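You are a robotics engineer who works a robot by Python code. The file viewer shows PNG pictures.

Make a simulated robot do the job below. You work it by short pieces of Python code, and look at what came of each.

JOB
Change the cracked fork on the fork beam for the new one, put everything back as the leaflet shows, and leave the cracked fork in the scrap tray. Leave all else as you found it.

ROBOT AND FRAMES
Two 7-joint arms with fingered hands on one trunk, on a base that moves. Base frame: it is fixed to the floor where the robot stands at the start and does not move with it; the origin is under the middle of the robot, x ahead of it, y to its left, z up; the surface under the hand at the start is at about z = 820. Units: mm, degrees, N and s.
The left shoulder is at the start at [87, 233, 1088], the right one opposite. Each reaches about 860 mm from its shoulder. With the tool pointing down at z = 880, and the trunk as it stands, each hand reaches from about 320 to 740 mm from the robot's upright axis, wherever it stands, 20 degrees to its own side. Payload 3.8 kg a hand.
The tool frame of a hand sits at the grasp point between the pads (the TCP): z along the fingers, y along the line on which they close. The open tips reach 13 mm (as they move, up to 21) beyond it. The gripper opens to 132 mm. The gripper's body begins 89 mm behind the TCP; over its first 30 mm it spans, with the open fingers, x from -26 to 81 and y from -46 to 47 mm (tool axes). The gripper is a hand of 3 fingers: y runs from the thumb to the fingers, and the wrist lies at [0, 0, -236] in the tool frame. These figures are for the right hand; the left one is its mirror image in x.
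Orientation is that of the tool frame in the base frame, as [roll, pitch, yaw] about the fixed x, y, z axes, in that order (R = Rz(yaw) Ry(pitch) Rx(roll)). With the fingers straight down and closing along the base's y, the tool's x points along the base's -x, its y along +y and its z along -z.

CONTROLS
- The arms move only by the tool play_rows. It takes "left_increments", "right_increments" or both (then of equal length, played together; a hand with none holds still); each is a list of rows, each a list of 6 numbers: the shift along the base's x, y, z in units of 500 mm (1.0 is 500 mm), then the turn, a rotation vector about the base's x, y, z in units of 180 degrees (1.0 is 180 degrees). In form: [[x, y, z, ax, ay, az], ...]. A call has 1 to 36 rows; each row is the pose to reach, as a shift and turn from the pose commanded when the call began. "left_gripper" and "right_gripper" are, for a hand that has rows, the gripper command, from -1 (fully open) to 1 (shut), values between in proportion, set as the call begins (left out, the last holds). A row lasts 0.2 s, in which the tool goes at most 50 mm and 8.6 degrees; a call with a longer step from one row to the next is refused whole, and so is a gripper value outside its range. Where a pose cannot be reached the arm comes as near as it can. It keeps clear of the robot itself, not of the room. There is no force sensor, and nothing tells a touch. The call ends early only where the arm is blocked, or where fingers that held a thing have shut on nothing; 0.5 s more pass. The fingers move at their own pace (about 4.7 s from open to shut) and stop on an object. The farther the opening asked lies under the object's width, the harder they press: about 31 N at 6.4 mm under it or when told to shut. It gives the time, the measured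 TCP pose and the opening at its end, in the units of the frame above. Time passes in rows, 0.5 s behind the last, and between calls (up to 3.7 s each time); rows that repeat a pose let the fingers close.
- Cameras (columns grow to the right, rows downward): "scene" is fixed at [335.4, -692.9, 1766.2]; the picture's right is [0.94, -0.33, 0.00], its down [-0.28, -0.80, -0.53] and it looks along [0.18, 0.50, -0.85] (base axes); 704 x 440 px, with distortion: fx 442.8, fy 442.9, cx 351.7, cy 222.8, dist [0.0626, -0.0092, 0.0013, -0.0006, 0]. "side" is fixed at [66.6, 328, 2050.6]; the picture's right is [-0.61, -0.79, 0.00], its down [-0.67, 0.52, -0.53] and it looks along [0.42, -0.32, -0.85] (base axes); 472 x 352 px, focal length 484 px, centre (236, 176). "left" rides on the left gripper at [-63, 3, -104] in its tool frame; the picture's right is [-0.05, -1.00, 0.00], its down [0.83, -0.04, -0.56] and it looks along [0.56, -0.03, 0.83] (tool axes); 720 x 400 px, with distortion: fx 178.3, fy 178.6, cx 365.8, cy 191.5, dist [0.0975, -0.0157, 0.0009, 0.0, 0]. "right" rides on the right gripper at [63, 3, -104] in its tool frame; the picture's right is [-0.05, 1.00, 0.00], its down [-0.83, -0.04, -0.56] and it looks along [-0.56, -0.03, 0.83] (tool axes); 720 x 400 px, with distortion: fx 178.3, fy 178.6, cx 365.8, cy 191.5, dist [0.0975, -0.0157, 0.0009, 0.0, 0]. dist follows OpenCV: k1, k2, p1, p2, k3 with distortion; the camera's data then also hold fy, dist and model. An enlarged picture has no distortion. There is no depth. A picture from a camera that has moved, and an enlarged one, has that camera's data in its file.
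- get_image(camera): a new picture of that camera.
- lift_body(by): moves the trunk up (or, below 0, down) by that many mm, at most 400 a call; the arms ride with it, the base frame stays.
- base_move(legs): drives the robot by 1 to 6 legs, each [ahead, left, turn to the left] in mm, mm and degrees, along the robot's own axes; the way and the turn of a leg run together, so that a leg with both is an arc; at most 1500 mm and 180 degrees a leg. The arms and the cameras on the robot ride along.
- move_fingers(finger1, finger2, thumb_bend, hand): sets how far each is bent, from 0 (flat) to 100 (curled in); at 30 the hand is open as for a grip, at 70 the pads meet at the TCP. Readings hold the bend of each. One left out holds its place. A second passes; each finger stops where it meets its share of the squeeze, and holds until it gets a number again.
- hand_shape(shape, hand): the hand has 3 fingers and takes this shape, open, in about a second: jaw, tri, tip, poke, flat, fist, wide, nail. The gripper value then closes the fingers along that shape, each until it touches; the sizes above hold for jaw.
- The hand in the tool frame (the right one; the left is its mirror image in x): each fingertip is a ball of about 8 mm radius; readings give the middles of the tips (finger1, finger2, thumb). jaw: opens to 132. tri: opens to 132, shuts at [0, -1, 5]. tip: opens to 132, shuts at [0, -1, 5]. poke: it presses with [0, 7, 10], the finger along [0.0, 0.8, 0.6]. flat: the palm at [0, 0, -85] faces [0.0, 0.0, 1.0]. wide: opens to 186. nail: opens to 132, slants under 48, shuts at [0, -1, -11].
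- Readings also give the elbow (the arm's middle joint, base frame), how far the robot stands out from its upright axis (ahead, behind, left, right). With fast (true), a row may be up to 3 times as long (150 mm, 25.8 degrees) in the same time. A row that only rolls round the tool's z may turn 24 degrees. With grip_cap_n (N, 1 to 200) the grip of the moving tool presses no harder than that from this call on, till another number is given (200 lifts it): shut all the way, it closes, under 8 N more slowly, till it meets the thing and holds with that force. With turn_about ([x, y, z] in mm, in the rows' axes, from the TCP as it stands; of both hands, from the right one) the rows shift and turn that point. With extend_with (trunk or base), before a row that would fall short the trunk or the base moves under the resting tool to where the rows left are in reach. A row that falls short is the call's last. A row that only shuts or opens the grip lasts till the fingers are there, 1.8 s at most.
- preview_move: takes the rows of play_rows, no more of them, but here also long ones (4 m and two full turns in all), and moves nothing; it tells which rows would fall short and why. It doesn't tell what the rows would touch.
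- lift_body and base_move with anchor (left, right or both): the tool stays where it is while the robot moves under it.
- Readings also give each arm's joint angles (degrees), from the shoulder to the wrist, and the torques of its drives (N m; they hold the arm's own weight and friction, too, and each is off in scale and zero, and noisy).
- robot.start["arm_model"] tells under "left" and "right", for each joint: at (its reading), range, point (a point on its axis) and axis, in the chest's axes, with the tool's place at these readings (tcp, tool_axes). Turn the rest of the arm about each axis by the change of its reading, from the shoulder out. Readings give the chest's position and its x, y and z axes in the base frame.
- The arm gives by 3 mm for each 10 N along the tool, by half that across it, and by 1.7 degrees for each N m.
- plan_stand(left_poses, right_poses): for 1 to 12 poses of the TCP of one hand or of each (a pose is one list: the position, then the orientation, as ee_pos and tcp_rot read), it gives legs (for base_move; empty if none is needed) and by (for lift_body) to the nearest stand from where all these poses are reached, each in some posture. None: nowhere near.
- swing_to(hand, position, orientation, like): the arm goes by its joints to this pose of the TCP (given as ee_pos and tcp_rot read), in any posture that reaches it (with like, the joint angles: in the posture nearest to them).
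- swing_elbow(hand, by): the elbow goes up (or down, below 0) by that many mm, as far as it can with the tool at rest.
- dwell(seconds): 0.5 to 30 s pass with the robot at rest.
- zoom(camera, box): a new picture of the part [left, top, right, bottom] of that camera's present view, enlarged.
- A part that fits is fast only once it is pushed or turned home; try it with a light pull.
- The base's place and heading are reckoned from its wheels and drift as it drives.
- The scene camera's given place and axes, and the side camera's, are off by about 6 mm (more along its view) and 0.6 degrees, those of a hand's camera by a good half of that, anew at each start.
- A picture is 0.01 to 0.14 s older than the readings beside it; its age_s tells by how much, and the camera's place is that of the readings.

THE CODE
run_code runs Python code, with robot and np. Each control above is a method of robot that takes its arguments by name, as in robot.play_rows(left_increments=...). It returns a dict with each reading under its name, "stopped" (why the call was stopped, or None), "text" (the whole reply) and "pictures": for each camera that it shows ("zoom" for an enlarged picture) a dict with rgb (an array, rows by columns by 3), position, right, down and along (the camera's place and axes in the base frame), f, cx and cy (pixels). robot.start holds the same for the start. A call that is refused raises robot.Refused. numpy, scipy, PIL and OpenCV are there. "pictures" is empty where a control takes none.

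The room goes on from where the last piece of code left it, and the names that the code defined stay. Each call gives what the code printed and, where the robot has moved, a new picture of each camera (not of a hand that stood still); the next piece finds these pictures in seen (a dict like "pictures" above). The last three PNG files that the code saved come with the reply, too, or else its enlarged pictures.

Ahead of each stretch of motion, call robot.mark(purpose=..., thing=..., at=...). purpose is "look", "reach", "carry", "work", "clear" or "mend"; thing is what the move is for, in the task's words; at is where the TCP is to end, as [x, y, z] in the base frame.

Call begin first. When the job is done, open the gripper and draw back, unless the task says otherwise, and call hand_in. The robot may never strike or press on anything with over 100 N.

Request:
begin()

```text
The code runs in /workdir/runs/start0.
time: 0.0
left_ee_pos: [491.5, 114.8, 1083.1]
left_tcp_rot: [-179.9, 0.2, 180.0]
left_opening: 132.1
left_shape: jaw
left_bend: [30.0, 30.0, 30.0]
left_fingertips: [[-11.5, 74.0, 5.1], [12.5, 74.8, 4.5], [0.2, -74.8, 4.3]]
left_joint angles: [127.9, 56.2, -60.5, 90.0, -71.2, 112.5, -21.5]
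left_joint torques: [10.63, 1.46, 4.66, -2.22, 0.01, 0.1, 0.16]
left_elbow: [367.7, 352.9, 1196.9]
right_ee_pos: [376.0, -229.1, 1193.5]
right_tcp_rot: [-179.9, 0.0, -180.0]
right_opening: 131.9
right_shape: jaw
right_bend: [30.0, 30.0, 30.0]
right_fingertips: [[11.3, 74.0, 5.3], [-11.6, 73.9, 4.9], [0.4, -75.2, 4.2]]
right_joint angles: [15.3, 146.7, 45.1, 90.2, -33.9, 104.4, 131.6]
right_joint torques: [7.14, 4.76, 3.52, -4.25, 0.03, 0.05, -0.02]
right_elbow: [153.5, -405.9, 1333.0]
trunk travel left (down, up): [-377.0, 104.0]
robot x, y, heading: [-4.3, -0.9, -0.1]
stands out: [579.0, 280.0, 429.0, 483.0]
chest position: [39.8, -0.8, 1075.9]
chest axes: [[0.8946, 0.0, -0.4469], [0.0, 1.0, 0.0], [0.4469, 0.0, 0.8946]]
at 0 s; pictures: scene, right, left, side
```

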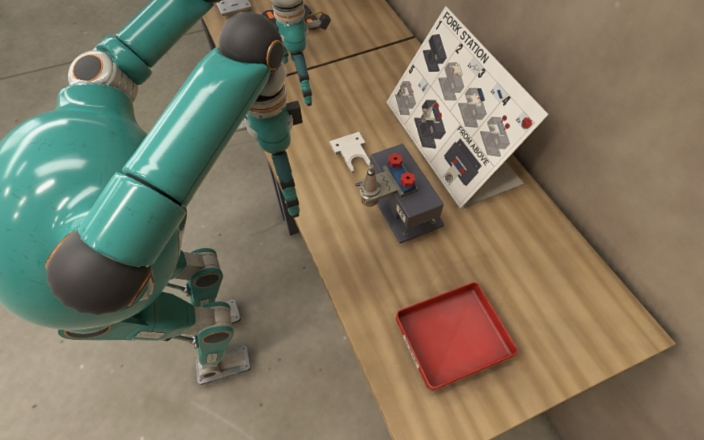

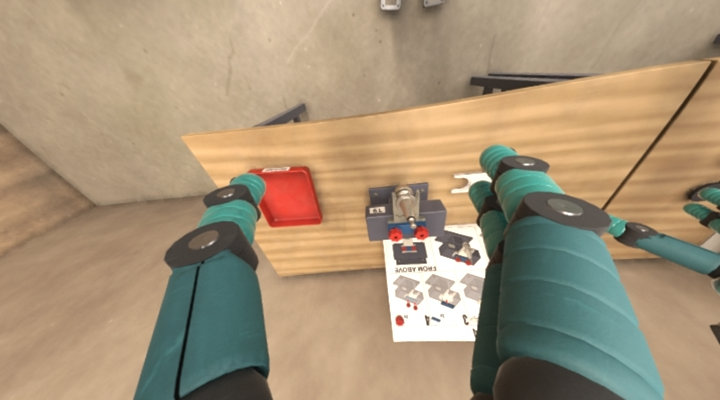

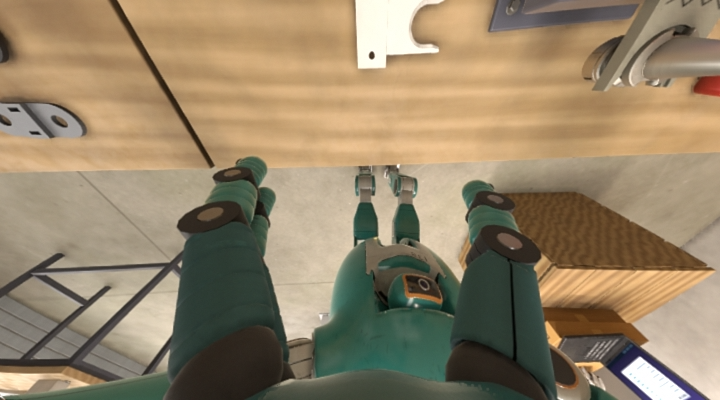

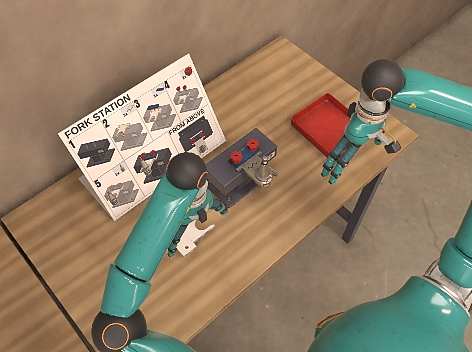

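```python
from PIL import Image
import cv2
def z(cam, box, name):
    r = robot.zoom(camera=cam, box=box)
    p = r['pictures']['zoom']
    Image.fromarray(p['rgb']).save(name)
    print(name, p['rgb'].shape, {k:v for k,v in p.items() if k!='rgb'})
    return p
a=z('scene',[380,0,560,210],'a.png')
b=z('side',[55,45,235,225],'b.png')
c=z('scene',[320,120,460,250],'c.png')
print(robot.start.keys())
print(robot.start['arm_model'])
```

```text
a.png (442, 704, 3) {'position': array([ 335.4, -692.9, 1766.2]), 'right': array([ 0.9423, -0.3348,  0.    ]), 'down': array([-0.2843, -0.8003, -0.5279]), 'along': array([ 0.1767,  0.4974, -0.8493]), 'f': 944.0, 'cx': 102.8, 'cy': 468.7, 'age_s': 0.057}
b.png (352, 472, 3) {'position': array([  66.6,  328. , 2050.6]), 'right': array([-0.6086, -0.7935,  0.    ]), 'down': array([-0.6733,  0.5164, -0.529 ]), 'along': array([ 0.4198, -0.322 , -0.8486]), 'f': 945.6, 'cx': 414.0, 'cy': 256.2, 'age_s': 0.072}
c.png (442, 704, 3) {'position': array([ 335.4, -692.9, 1766.2]), 'right': array([ 0.9423, -0.3348,  0.    ]), 'down': array([-0.2843, -0.8003, -0.5279]), 'along': array([ 0.1767,  0.4974, -0.8493]), 'f': 1508.2, 'cx': 222.0, 'cy': 348.9, 'age_s': 0.057}
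dict_keys(['stopped', 'text', 'time', 'left_ee_pos', 'left_tcp_rot', 'left_opening', 'left_shape', 'left_bend', 'left_fingertips', 'left_joint angles', 'left_joint torques', 'left_elbow', 'right_ee_pos', 'right_tcp_rot', 'right_opening', 'right_shape', 'right_bend', 'right_fingertips', 'right_joint angles', 'right_joint torques', 'right_elbow', 'trunk travel left (down, up)', 'robot x, y, heading', 'stands out', 'chest position', 'chest axes', 'pictures', 'arm_model'])
{'left': {'at': [127.88, 56.22, -60.48, 89.97, -71.23, 112.52, -21.47], 'range': [[-66.0, 170.0], [-23.0, 147.0], [-147.0, 147.0], [2.0, 144.0], [-164.0, 164.0], [-115.0, 115.0], [-172.0, 172.0]], 'point': [[20.0, 173.9, 0.0], [36.1, 233.2, 31.5], [95.4, 277.7, 93.5], [237.6, 356.3, 253.0], [268.2, 288.0, 318.9], [294.5, 114.0, 418.8], [319.3, 114.1, 369.7]], 'axis': [[0.0, -0.9553, -0.2955], [-0.614, -0.2333, 0.754], [-0.6131, -0.4607, -0.6418], [0.7793, -0.219, -0.5872], [-0.1304, 0.8598, -0.4937], [0.8312, 0.3662, 0.4184], [-0.4494, -0.0006, 0.8933]], 'slides': [False, False, False, False, False, False, False], 'tcp': [400.7, 114.2, 207.7], 'tool_axes': [[-0.8933, -0.0002, -0.4494], [-0.0004, 1.0, 0.0005], [0.4494, 0.0006, -0.8933]]}, 'right': {'at': [15.34, 146.67, 45.12, 90.17, -33.9, 104.4, 131.63], 'range': [[-66.0, 170.0], [-23.0, 147.0], [-147.0, 147.0], [2.0, 144.0], [-164.0, 164.0], [-115.0, 115.0], [-172.0, 172.0]], 'point': [[20.0, -173.9, 0.0], [25.4, -242.7, 0.7], [9.1, -296.5, 79.4], [-13.0, -403.0, 279.3], [33.2, -358.2, 355.5], [141.7, -228.0, 466.1], [166.3, -228.0, 416.9]], 'axis': [[0.0, -0.9553, 0.2955], [-0.9644, -0.0782, -0.2528], [-0.1682, -0.5561, 0.8139], [-0.8274, 0.5284, 0.1901], [0.5363, 0.6431, 0.5466], [-0.5938, 0.7477, -0.2971], [0.4476, 0.0001, -0.8942]], 'slides': [False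, False, False, False, False, False, False], 'tcp': [247.5, -228.0, 254.8], 'tool_axes': [[-0.8942, 0.0005, -0.4476], [0.0004, 1.0, 0.0003], [0.4476, 0.0001, -0.8942]]}}
at 0 s; pictures: a.png, b.png, c.png
```

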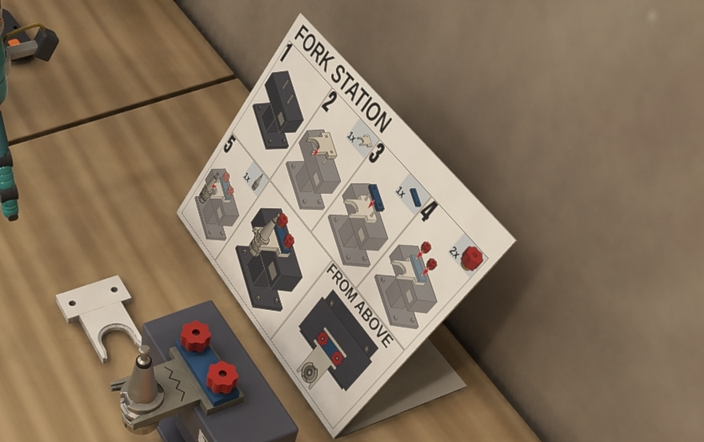

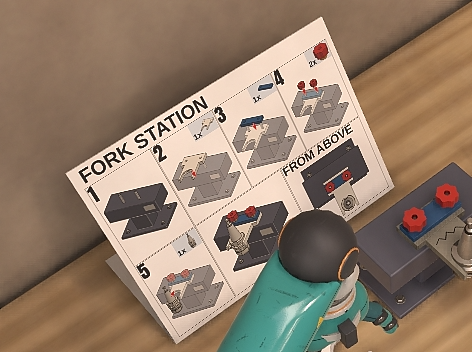

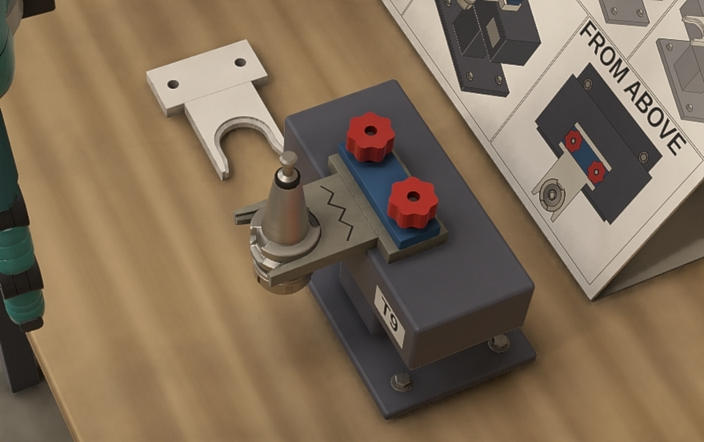

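```python
def zz(cam, box):
    return robot.zoom(camera=cam, box=box)['pictures']['zoom']
def sheet(ps, name, cols=2, s=1.0):
    ims=[p['rgb'] if isinstance(p,dict) else p for p in ps]
    if s!=1: ims=[cv2.resize(i,None,fx=s,fy=s,interpolation=cv2.INTER_CUBIC) for i in ims]
    h=max(i.shape[0] for i in ims); w=max(i.shape[1] for i in ims)
    rows=(len(ims)+cols-1)//cols
    o=np.zeros((rows*h,cols*w,3),np.uint8)
    for k,i in enumerate(ims):
        o[(k//cols)*h:(k//cols)*h+i.shape[0],(k%cols)*w:(k%cols)*w+i.shape[1]]=i
    Image.fromarray(o).save(name)
sheet([zz('side',b) for b in ([65,120,125,175],[100,105,160,155],[130,80,185,135],[160,60,215,120],[85,160,145,215],[125,135,185,190])],'a.png',3)
sheet([zz('scene',b) for b in ([410,15,470,80],[430,45,490,105],[450,70,510,130],[475,95,540,160])],'b.png',2)
sheet([zz('scene',b) for b in ([385,60,445,125],[405,90,460,155],[435,125,490,195],[345,145,425,215])],'c.png',2)
```

```text
at 0 s; pictures: a.png, b.png, c.png
```

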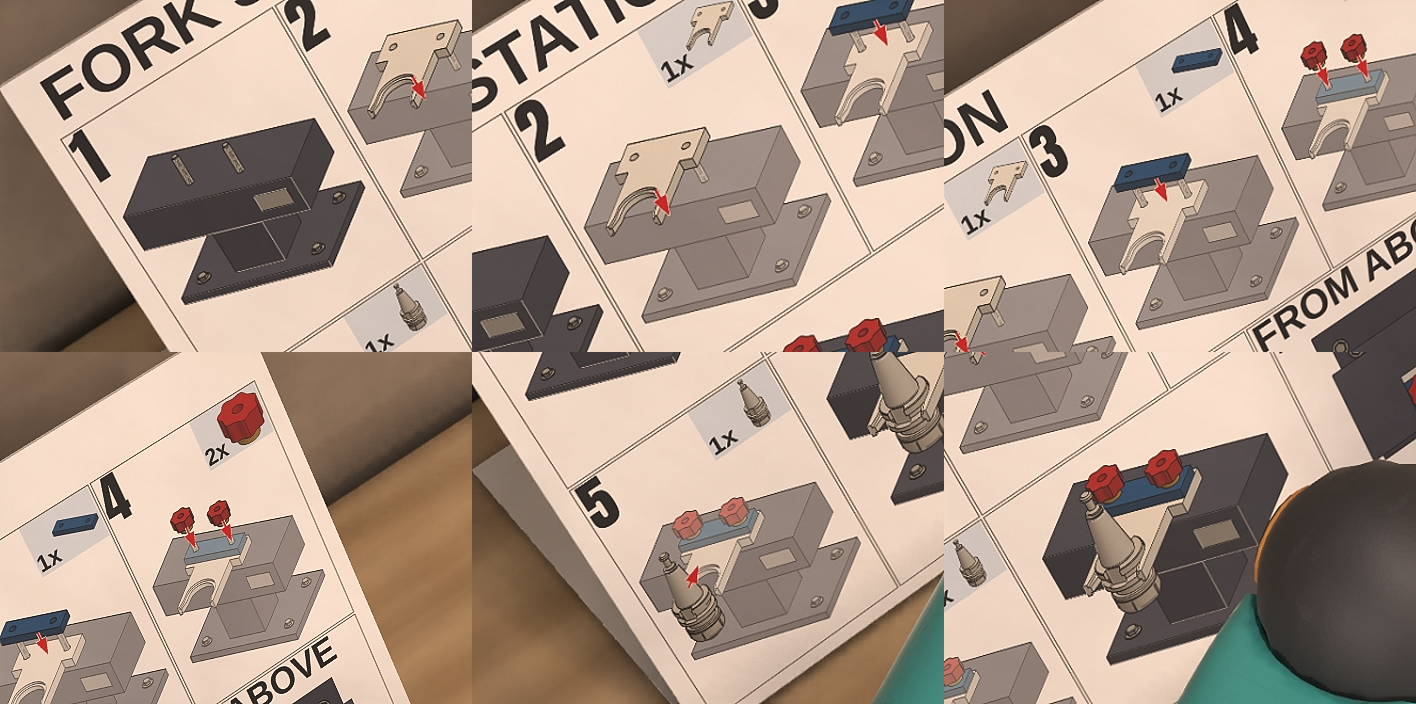

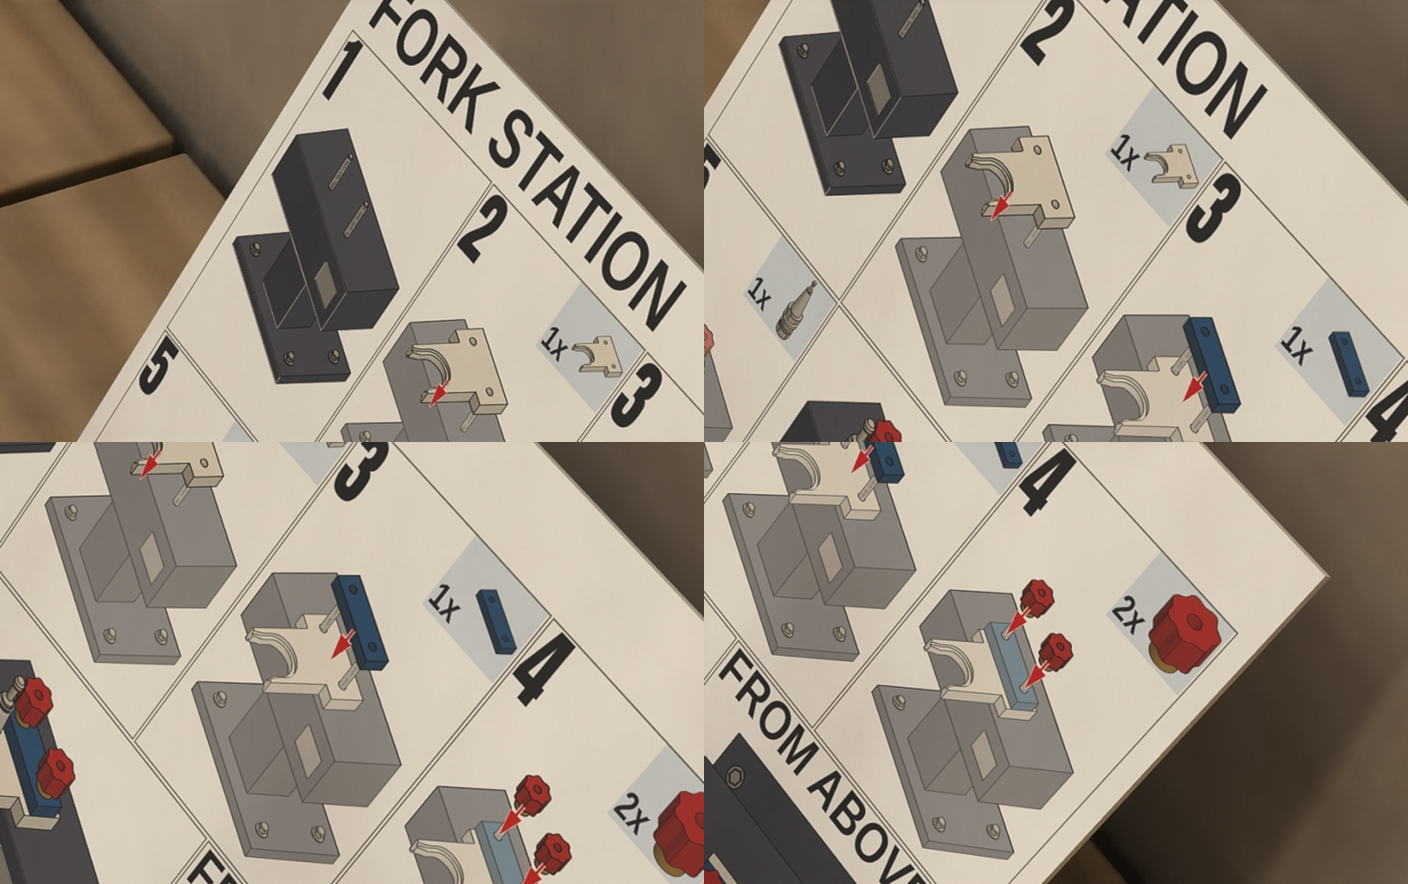

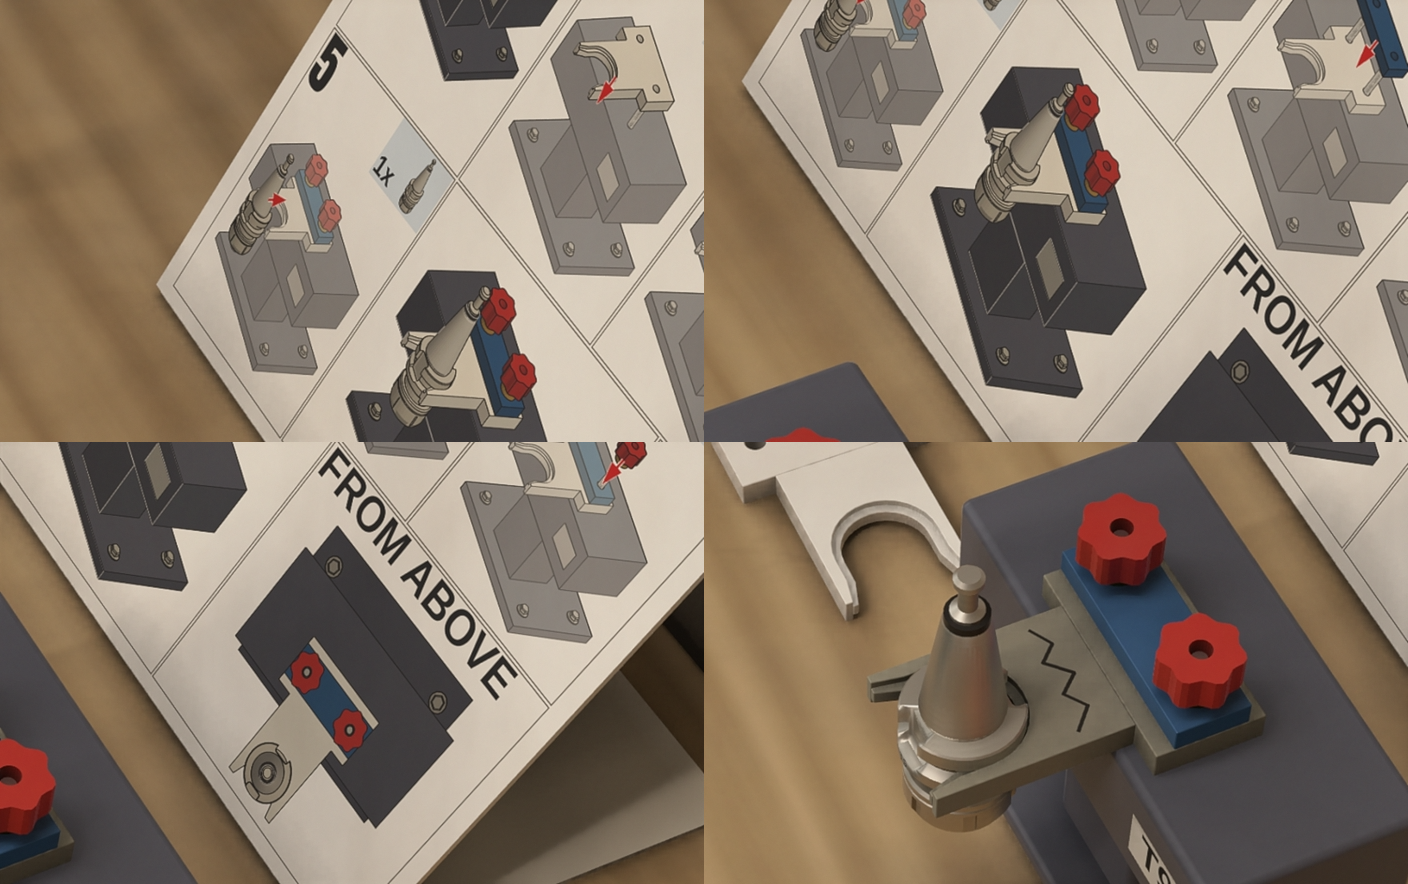

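```python
P={}
P['sc1']=zz('scene',[345,145,425,215])
P['si1']=zz('side',[215,130,285,195])
P['r1']=zz('right',[360,175,450,250])
P['l1']=zz('left',[480,0,720,130])
P['l2']=zz('left',[330,0,470,90])
P['r2']=zz('right',[440,155,510,215])
for k in P: print(k,{a:b for a,b in P[k].items() if a!='rgb'},P[k]['rgb'].shape)
sheet([P['sc1'],P['si1']],'a.png',1,2)
sheet([P['r1']],'b.png',1,2)
sheet([P['l1'],P['l2'],P['r2']],'c.png',2)
```

```text
sc1 {'position': array([ 335.4, -692.9, 1766.2]), 'right': array([ 0.9423, -0.3348,  0.    ]), 'down': array([-0.2843, -0.8003, -0.5279]), 'along': array([ 0.1767,  0.4974, -0.8493]), 'f': 2798.5, 'cx': 141.7, 'cy': 490.6, 'age_s': 0.057} (442, 704, 3)
si1 {'position': array([  66.6,  328. , 2050.6]), 'right': array([-0.6086, -0.7935,  0.    ]), 'down': array([-0.6733,  0.5164, -0.529 ]), 'along': array([ 0.4198, -0.322 , -0.8486]), 'f': 2618.6, 'cx': 160.2, 'cy': 249.1, 'age_s': 0.072} (352, 472, 3)
r1 {'position': array([ 312.8, -224.4, 1297.9]), 'right': array([ 5.170e-02,  9.986e-01, -2.000e-04]), 'down': array([ 0.8305, -0.0428,  0.5553]), 'along': array([ 0.5545, -0.0288, -0.8317]), 'f': 957.2, 'cx': 153.9, 'cy': 88.4, 'age_s': 0.045} (399, 720, 3)
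l1 {'position': array([ 553.7,  118.6, 1187.1]), 'right': array([ 5.190e-02, -9.986e-01, -5.000e-04]), 'down': array([-0.8327, -0.0435,  0.5521]), 'along': array([-0.5514, -0.0283, -0.8338]), 'f': 589.8, 'cx': -326.6, 'cy': 576.5, 'age_s': 0.053} (399, 720, 3)
l2 {'position': array([ 553.7,  118.6, 1187.1]), 'right': array([ 5.190e-02, -9.986e-01, -5.000e-04]), 'down': array([-0.8327, -0.0435,  0.5521]), 'along': array([-0.5514, -0.0283, -0.8338]), 'f': 881.9, 'cx': 200.8, 'cy': 875.5, 'age_s': 0.053} (399, 720, 3)
r2 {'position': array([ 312.8, -224.4, 1297.9]), 'right': array([ 5.170e-02,  9.986e-01, -2.000e-04]), 'down': array([ 0.8305, -0.0428,  0.5553]), 'along': array([ 0.5545, -0.0288, -0.8317]), 'f': 1207.5, 'cx': -351.1, 'cy': 242.4, 'age_s': 0.045} (399, 720, 3)
at 0 s; pictures: a.png, b.png, c.png
```

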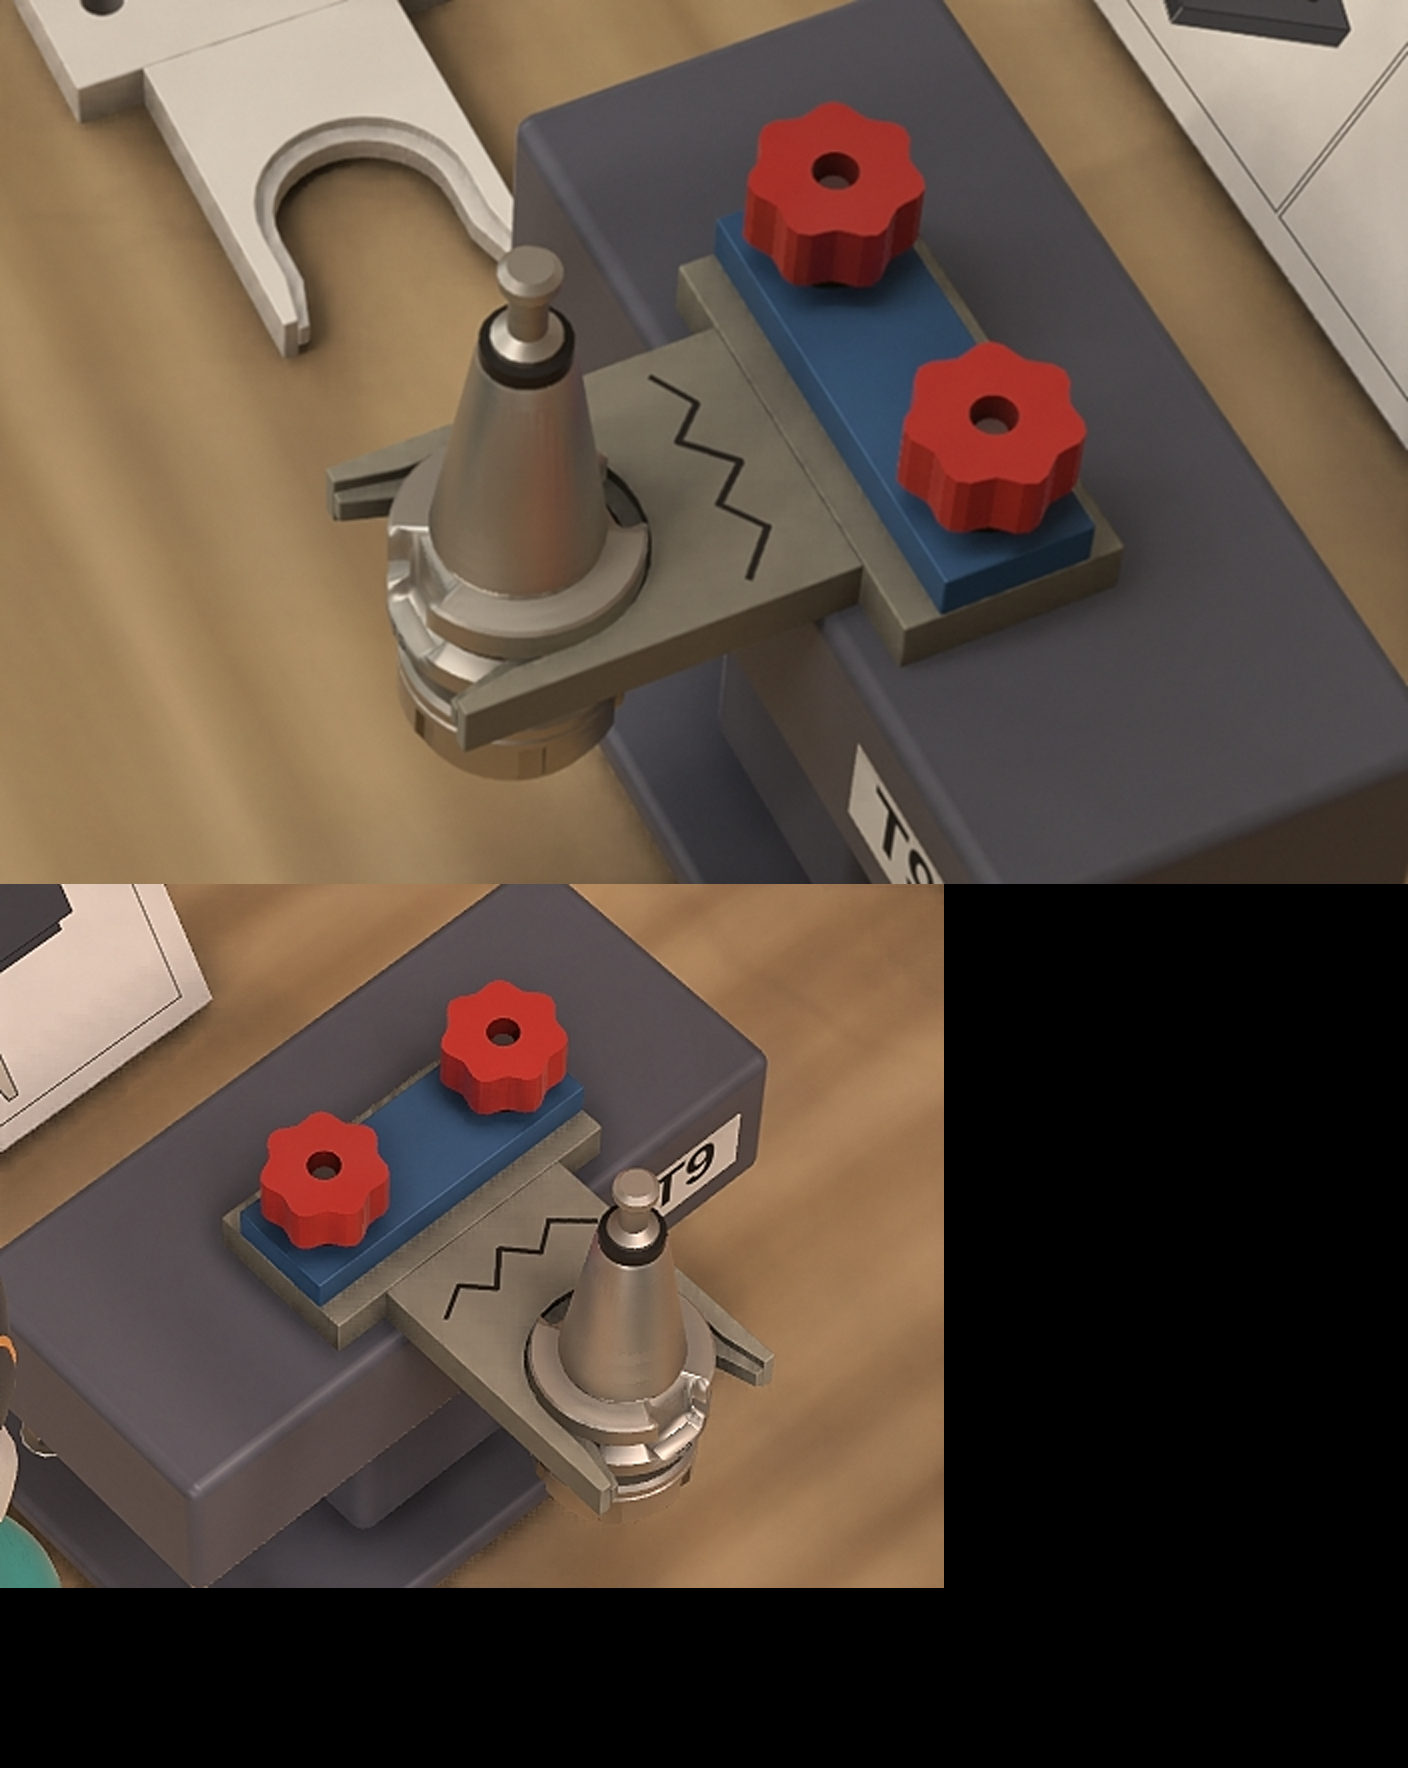

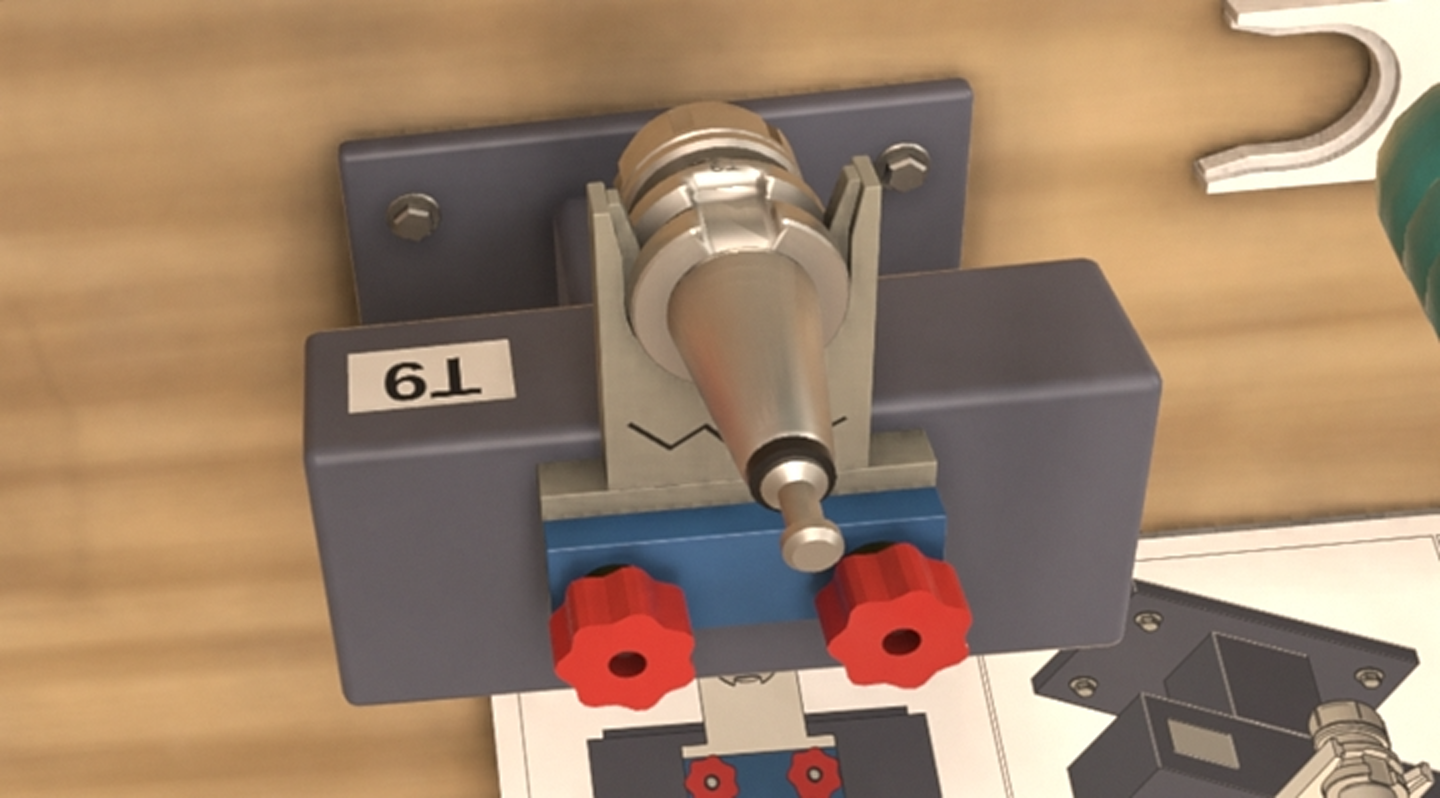

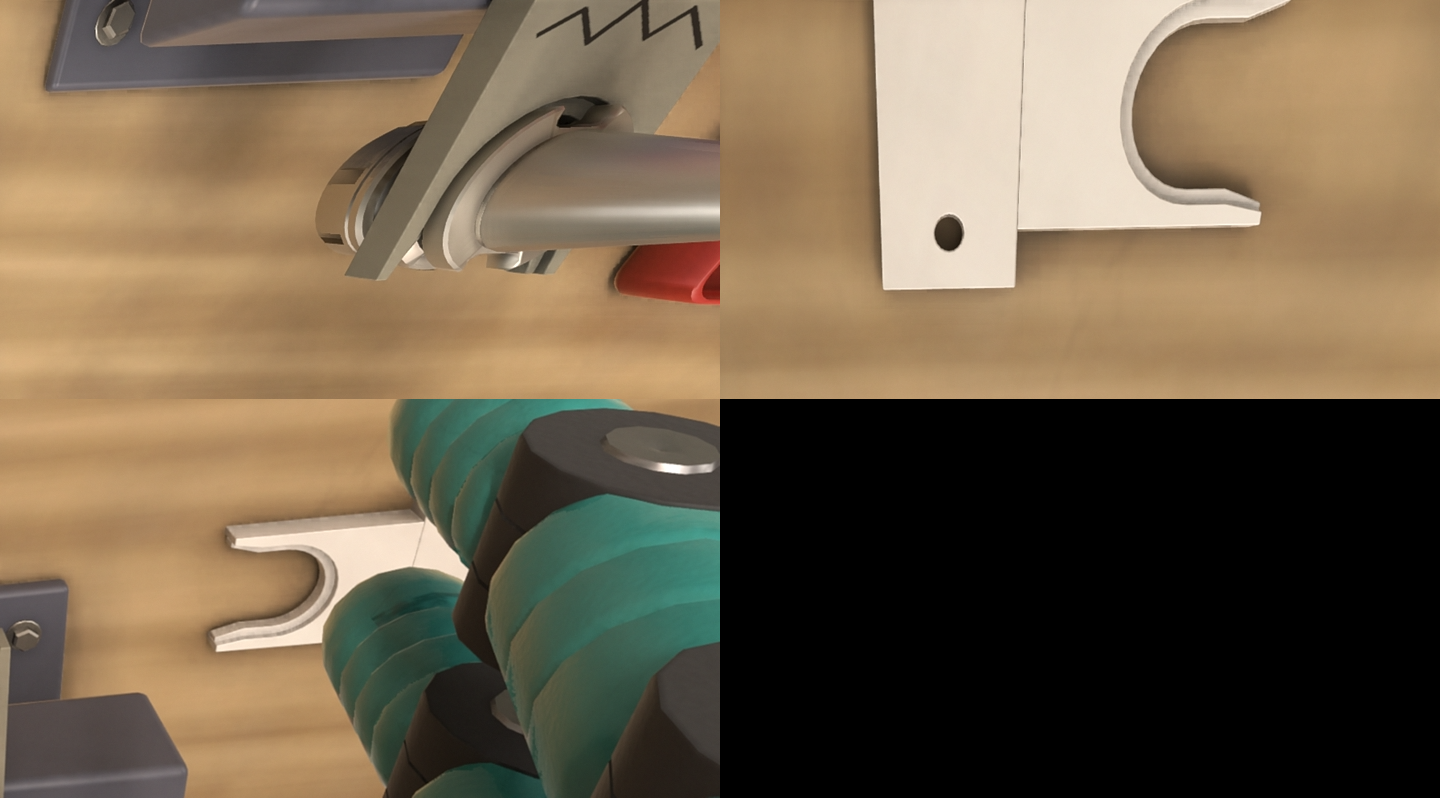

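```python
from scipy.spatial.transform import Rotation as Rot
from scipy.optimize import least_squares
np.set_printoptions(precision=1,suppress=True)
def camR(p): return np.array([p['right'],p['down'],p['along']],float)
def ray(p,u,v):
    d=camR(p).T@np.array([(u-p['cx'])/p['f'],(v-p['cy'])/p['f'],1]); return np.array(p['position'],float),d/np.linalg.norm(d)
def proj(p,X):
    c=(np.array(X,float)-p['position'])@camR(p).T
    return np.stack([p['cx']+p['f']*c[...,0]/c[...,2],p['cy']+p['f']*c[...,1]/c[...,2]],-1)
def tri(rs):
    A=np.zeros((3,3));b=np.zeros(3)
    for o,d in rs:
        M=np.eye(3)-np.outer(d,d);A+=M;b+=M@o
    X=np.linalg.solve(A,b)
    return X,[round(float(np.linalg.norm(np.cross(X-o,d))),1) for o,d in rs]
def onz(p,u,v,zv):
    o,d=ray(p,u,v); return o+d*(zv-o[2])/d[2]
obs={
'kL':{'sc1':(835,171),'si1':(324,280),'r1':(901,641)},
'kR':{'sc1':(994,414),'si1':(503,147),'r1':(627,664)},
'stud':{'sc1':(530,268),'si1':(636,303),'r1':(814,549)},
'fFR':{'sc1':(905,630),'si1':(601,244),'r1':(541,498)},
'fFL':{'sc1':(680,267),'si1':(338,442),'r1':(937,461)},
'bFR':{'sc1':(945,580),'si1':(583,205),'r1':(548,549)},
'bFL':{'sc1':(716,218),'si1':(320,399),'r1':(945,516)},
'tR':{'sc1':(465,718),'si1':(773,472),'r1':(591,213)},
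'tL':{'sc1':(327,470),'si1':(602,610),'r1':(880,184),'l1':(2*376,2*280)},
}
for k,o in obs.items():
    print(k,*tri([ray(P[c],u/2,v/2) for c,(u,v) in o.items()]), tri([ray(P[c],u/2,v/2) for c,(u,v) in o.items() if c[0]=='s']))
P['sc2']=zz('scene',[322,122,382,178])
P['sc3']=zz('scene',[375,190,455,250])
P['sc4']=zz('scene',[385,270,530,400])
P['si2']=zz('side',[160,200,230,265])
P['si3']=zz('side',[190,115,290,220])
sheet([P['sc2'],P['sc3']],'a.png',1,2)
sheet([P['si2'],P['si3']],'b.png',1,2)
sheet([P['sc4']],'c.png',1,1)
```

```text
kL [ 642.8 -111.4  995.7] [3.7, 4.6, 4.4] (array([ 643.3, -112.9,  991.9]), [3.2, 3.2])
kR [ 648.  -171.5  995.1] [3.1, 4.8, 3.7] (array([ 648.2, -172.7,  991.9]), [3.4, 3.4])
stud [ 569.6 -146.8 1039.2] [3.4, 4.5, 4.0] (array([ 569.7, -148.4, 1036.1]), [3.1, 3.1])
fFR [ 627.8 -187.9  961.5] [3.1, 5.0, 3.6] (array([ 627.7, -189.2,  958.7]), [3.5, 3.5])
fFL [620.2 -97.9 962.5] [4.0, 4.6, 4.6] (array([620.7, -99.8, 958.9]), [3.3, 3.3])
bFR [ 634.6 -187.   971.8] [3.2, 5.0, 3.4] (array([ 634.5, -188.2,  969.1]), [3.7, 3.7])
bFL [626.9 -97.8 973.7] [3.7, 4.3, 4.3] (array([627.4, -99.6, 970.1]), [3.1, 3.1])
tR [ 548.9 -178.5  959.3] [2.8, 4.1, 3.1] (array([ 548.7, -180. ,  957.7]), [3.1, 3.1])
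tL [ 541.6 -120.   963.7] [5.6, 3.6, 4.1, 2.4] (array([ 543.8, -121.3,  958.1]), [3.4, 3.4])
at 0 s; pictures: a.png, b.png, c.png
```

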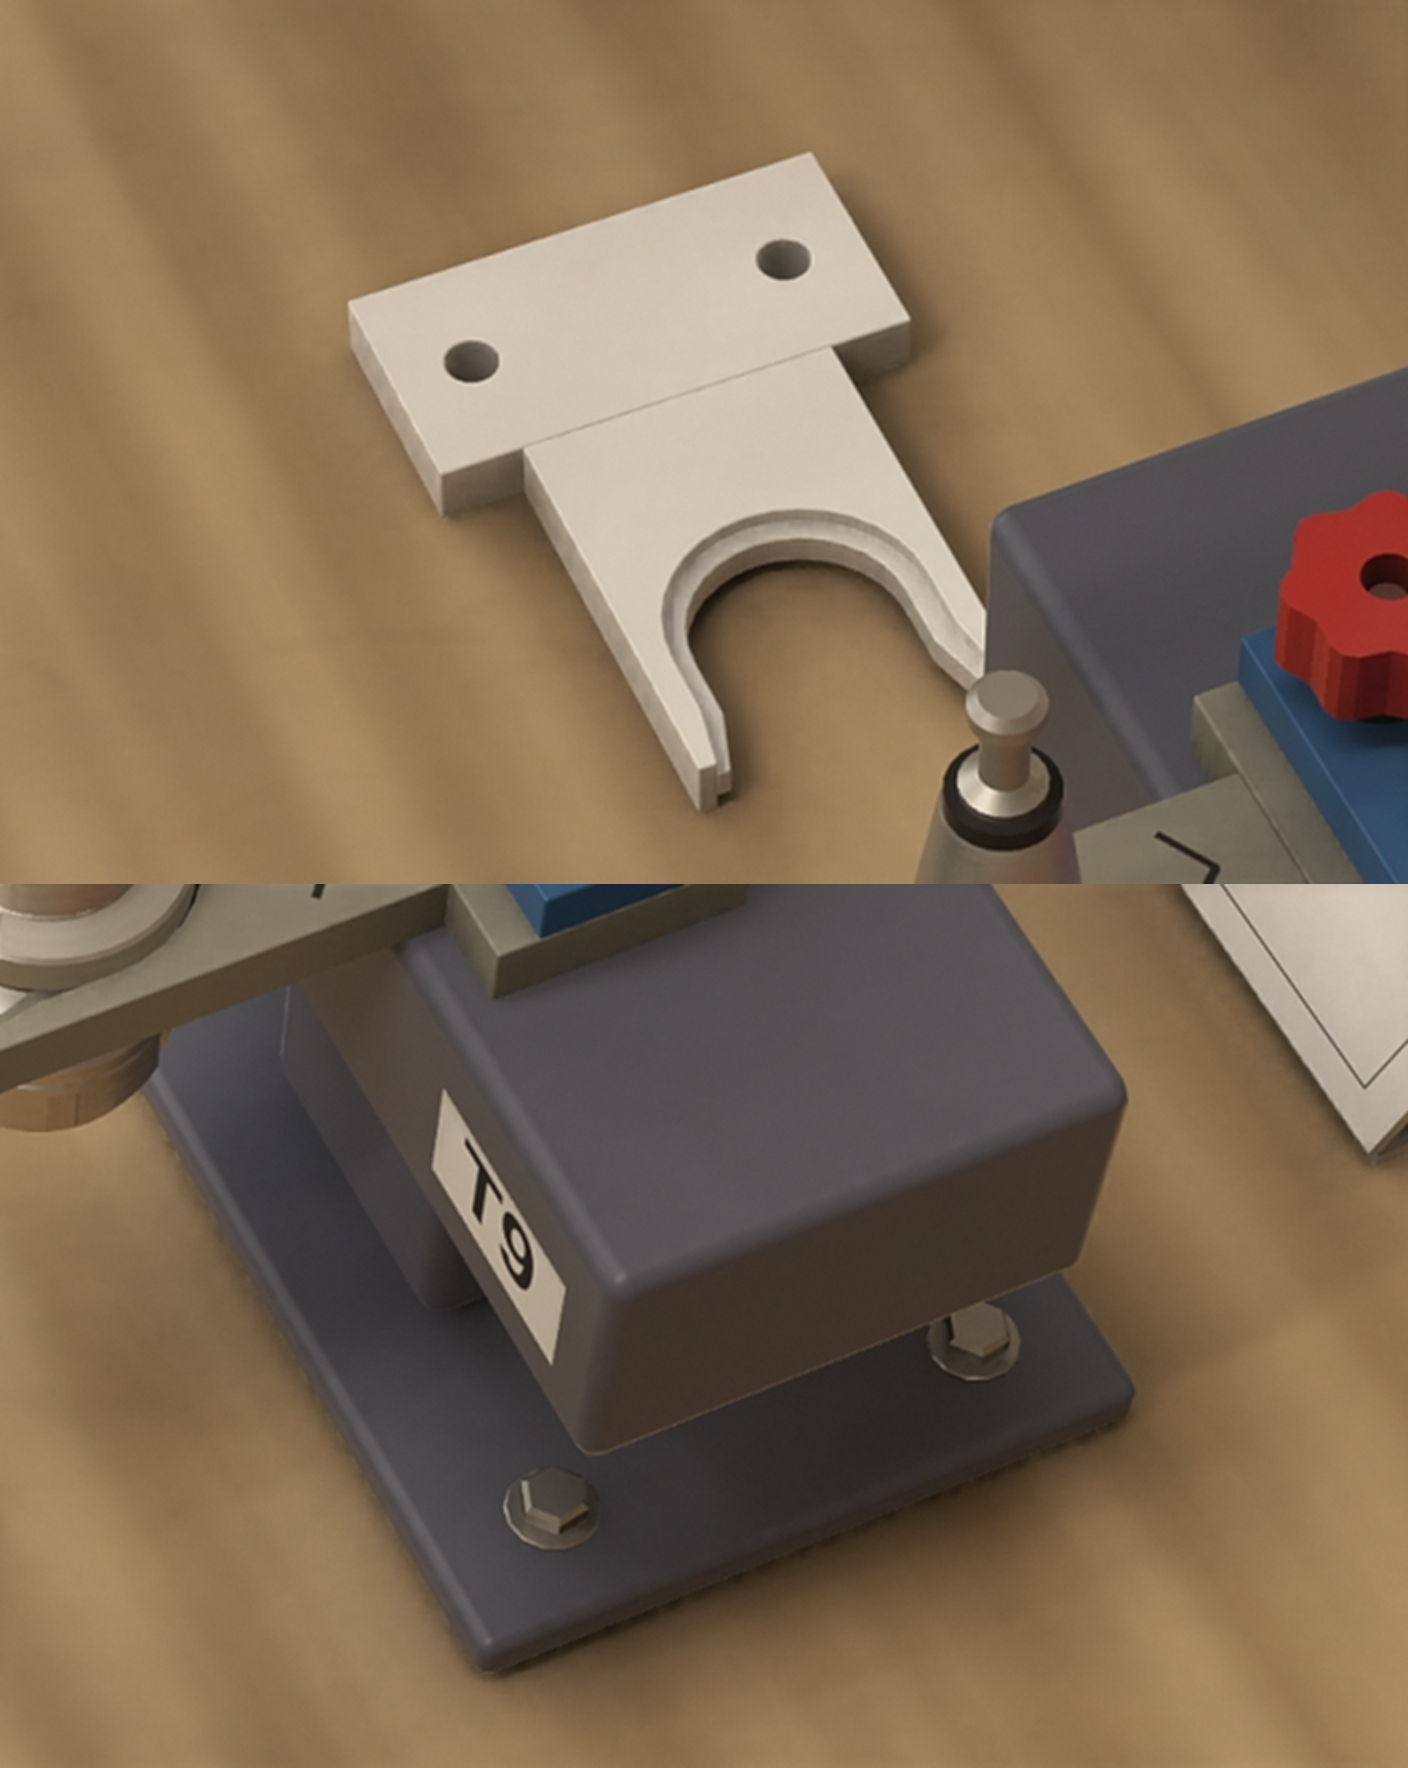

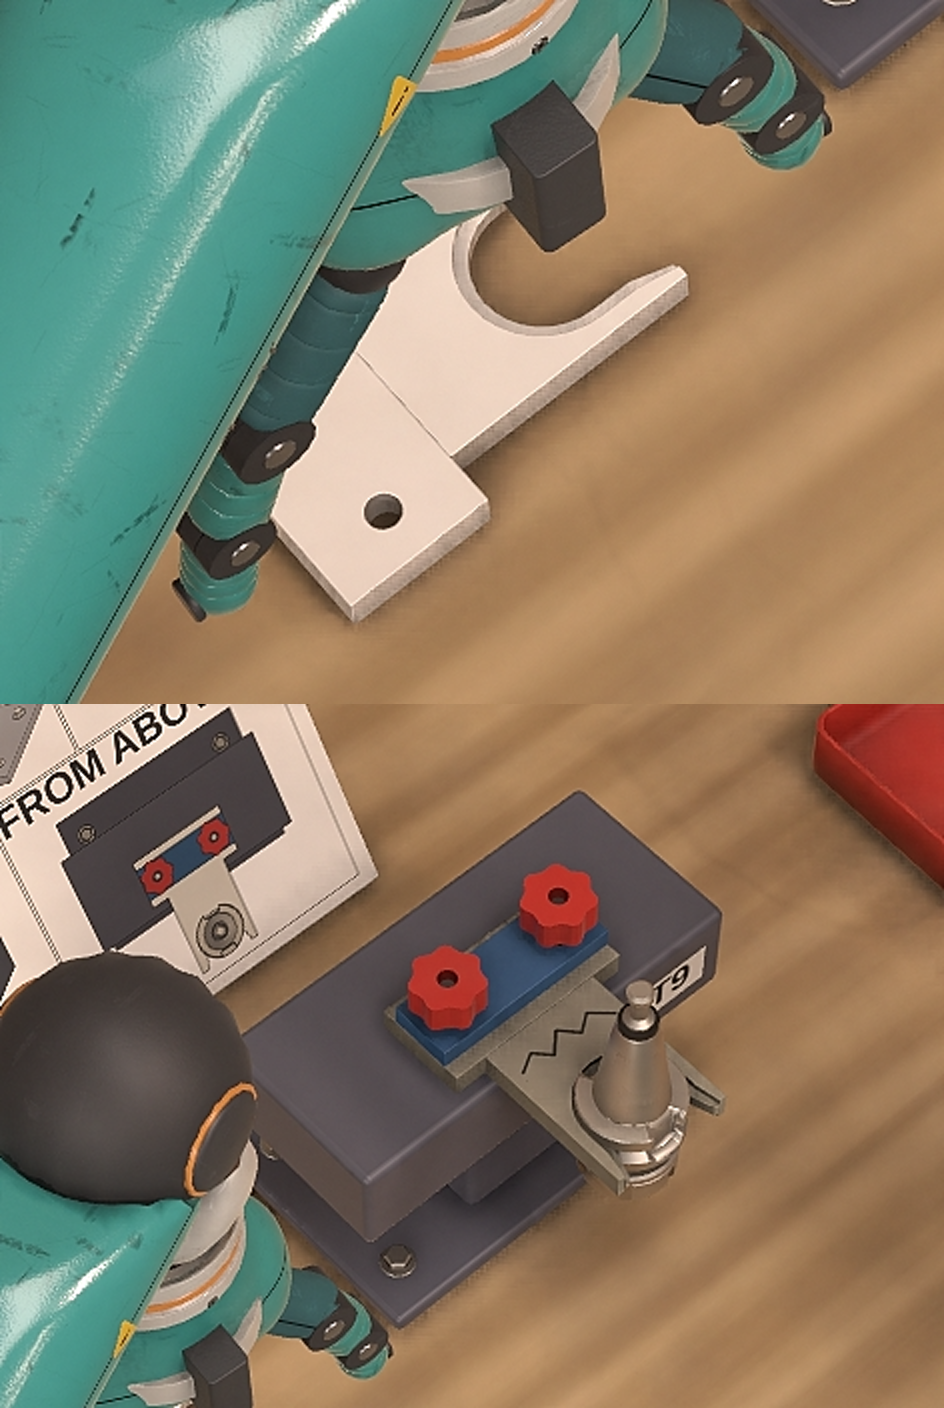

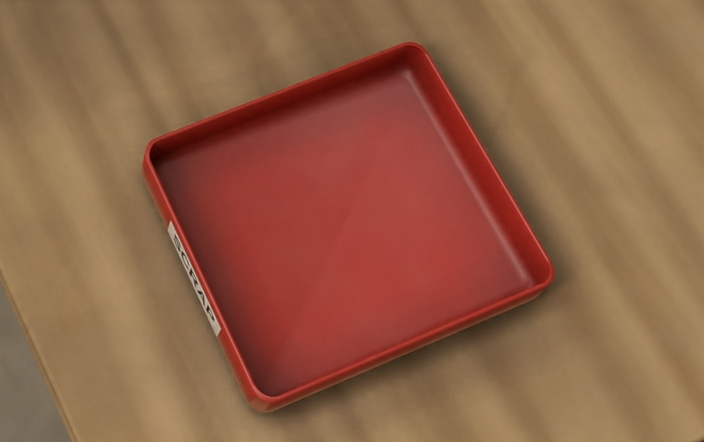

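```python
S=robot.start
def TR(r,h): return np.array(r[h+'_ee_pos'],float),Rot.from_euler('xyz',r[h+'_tcp_rot'],degrees=True).as_matrix()
def tips(r,h):
    t,R=TR(r,h); return np.array(r[h+'_fingertips'])@R.T+t
P['sc5']=zz('scene',[255,150,325,225])
P['sc6']=zz('scene',[275,45,335,115])
P['si4']=zz('side',[305,130,365,190])
ims=[]
for k in ['sc5','sc6','si4','si2']:
    p=P[k]; im=p['rgb'].copy()
    for h in ['left','right']:
        for X in tips(S,h):
            u=proj(p,X); rr=8*p['f']/((X-p['position'])@p['along'])
            cv2.circle(im,(int(u[0]*16),int(u[1]*16)),int(rr*16),(255,255,0),1,cv2.LINE_AA,4)
    ims.append(im)
sheet(ims,'a.png',2,1.3)
for nm,lp,rp in [('R all',None,[[648,-171,1040,180,0,180],[643,-111,1040,180,0,180],[570,-147,990,180,0,180],[560,80,838,180,0,90],[560,-480,850,180,0,180]]),
                 ('L fork',[[612,-143,1030,180,0,185],[612,-143,970,180,0,185],[560,80,838,180,0,270]],None),
                 ('L holder',[[570,-147,990,180,0,185]],None),('L bar',[[645,-141,1020,180,0,95]],None)]:
    kw={}
    if lp: kw['left_poses']=lp
    if rp: kw['right_poses']=rp
    print(nm,robot.plan_stand(**kw)['text'])
```

```text
R all legs: [[150.0, 0.0, 0.0]]
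by: 0.0
L fork legs: [[150.0, -150.0, 0.0]]
by: 0.0
L holder legs: [[75.0, -150.0, 0.0]]
by: 0.0
L bar legs: [[150.0, -150.0, 0.0]]
by: 0.0
at 0 s; pictures: scene, side, a.png
```

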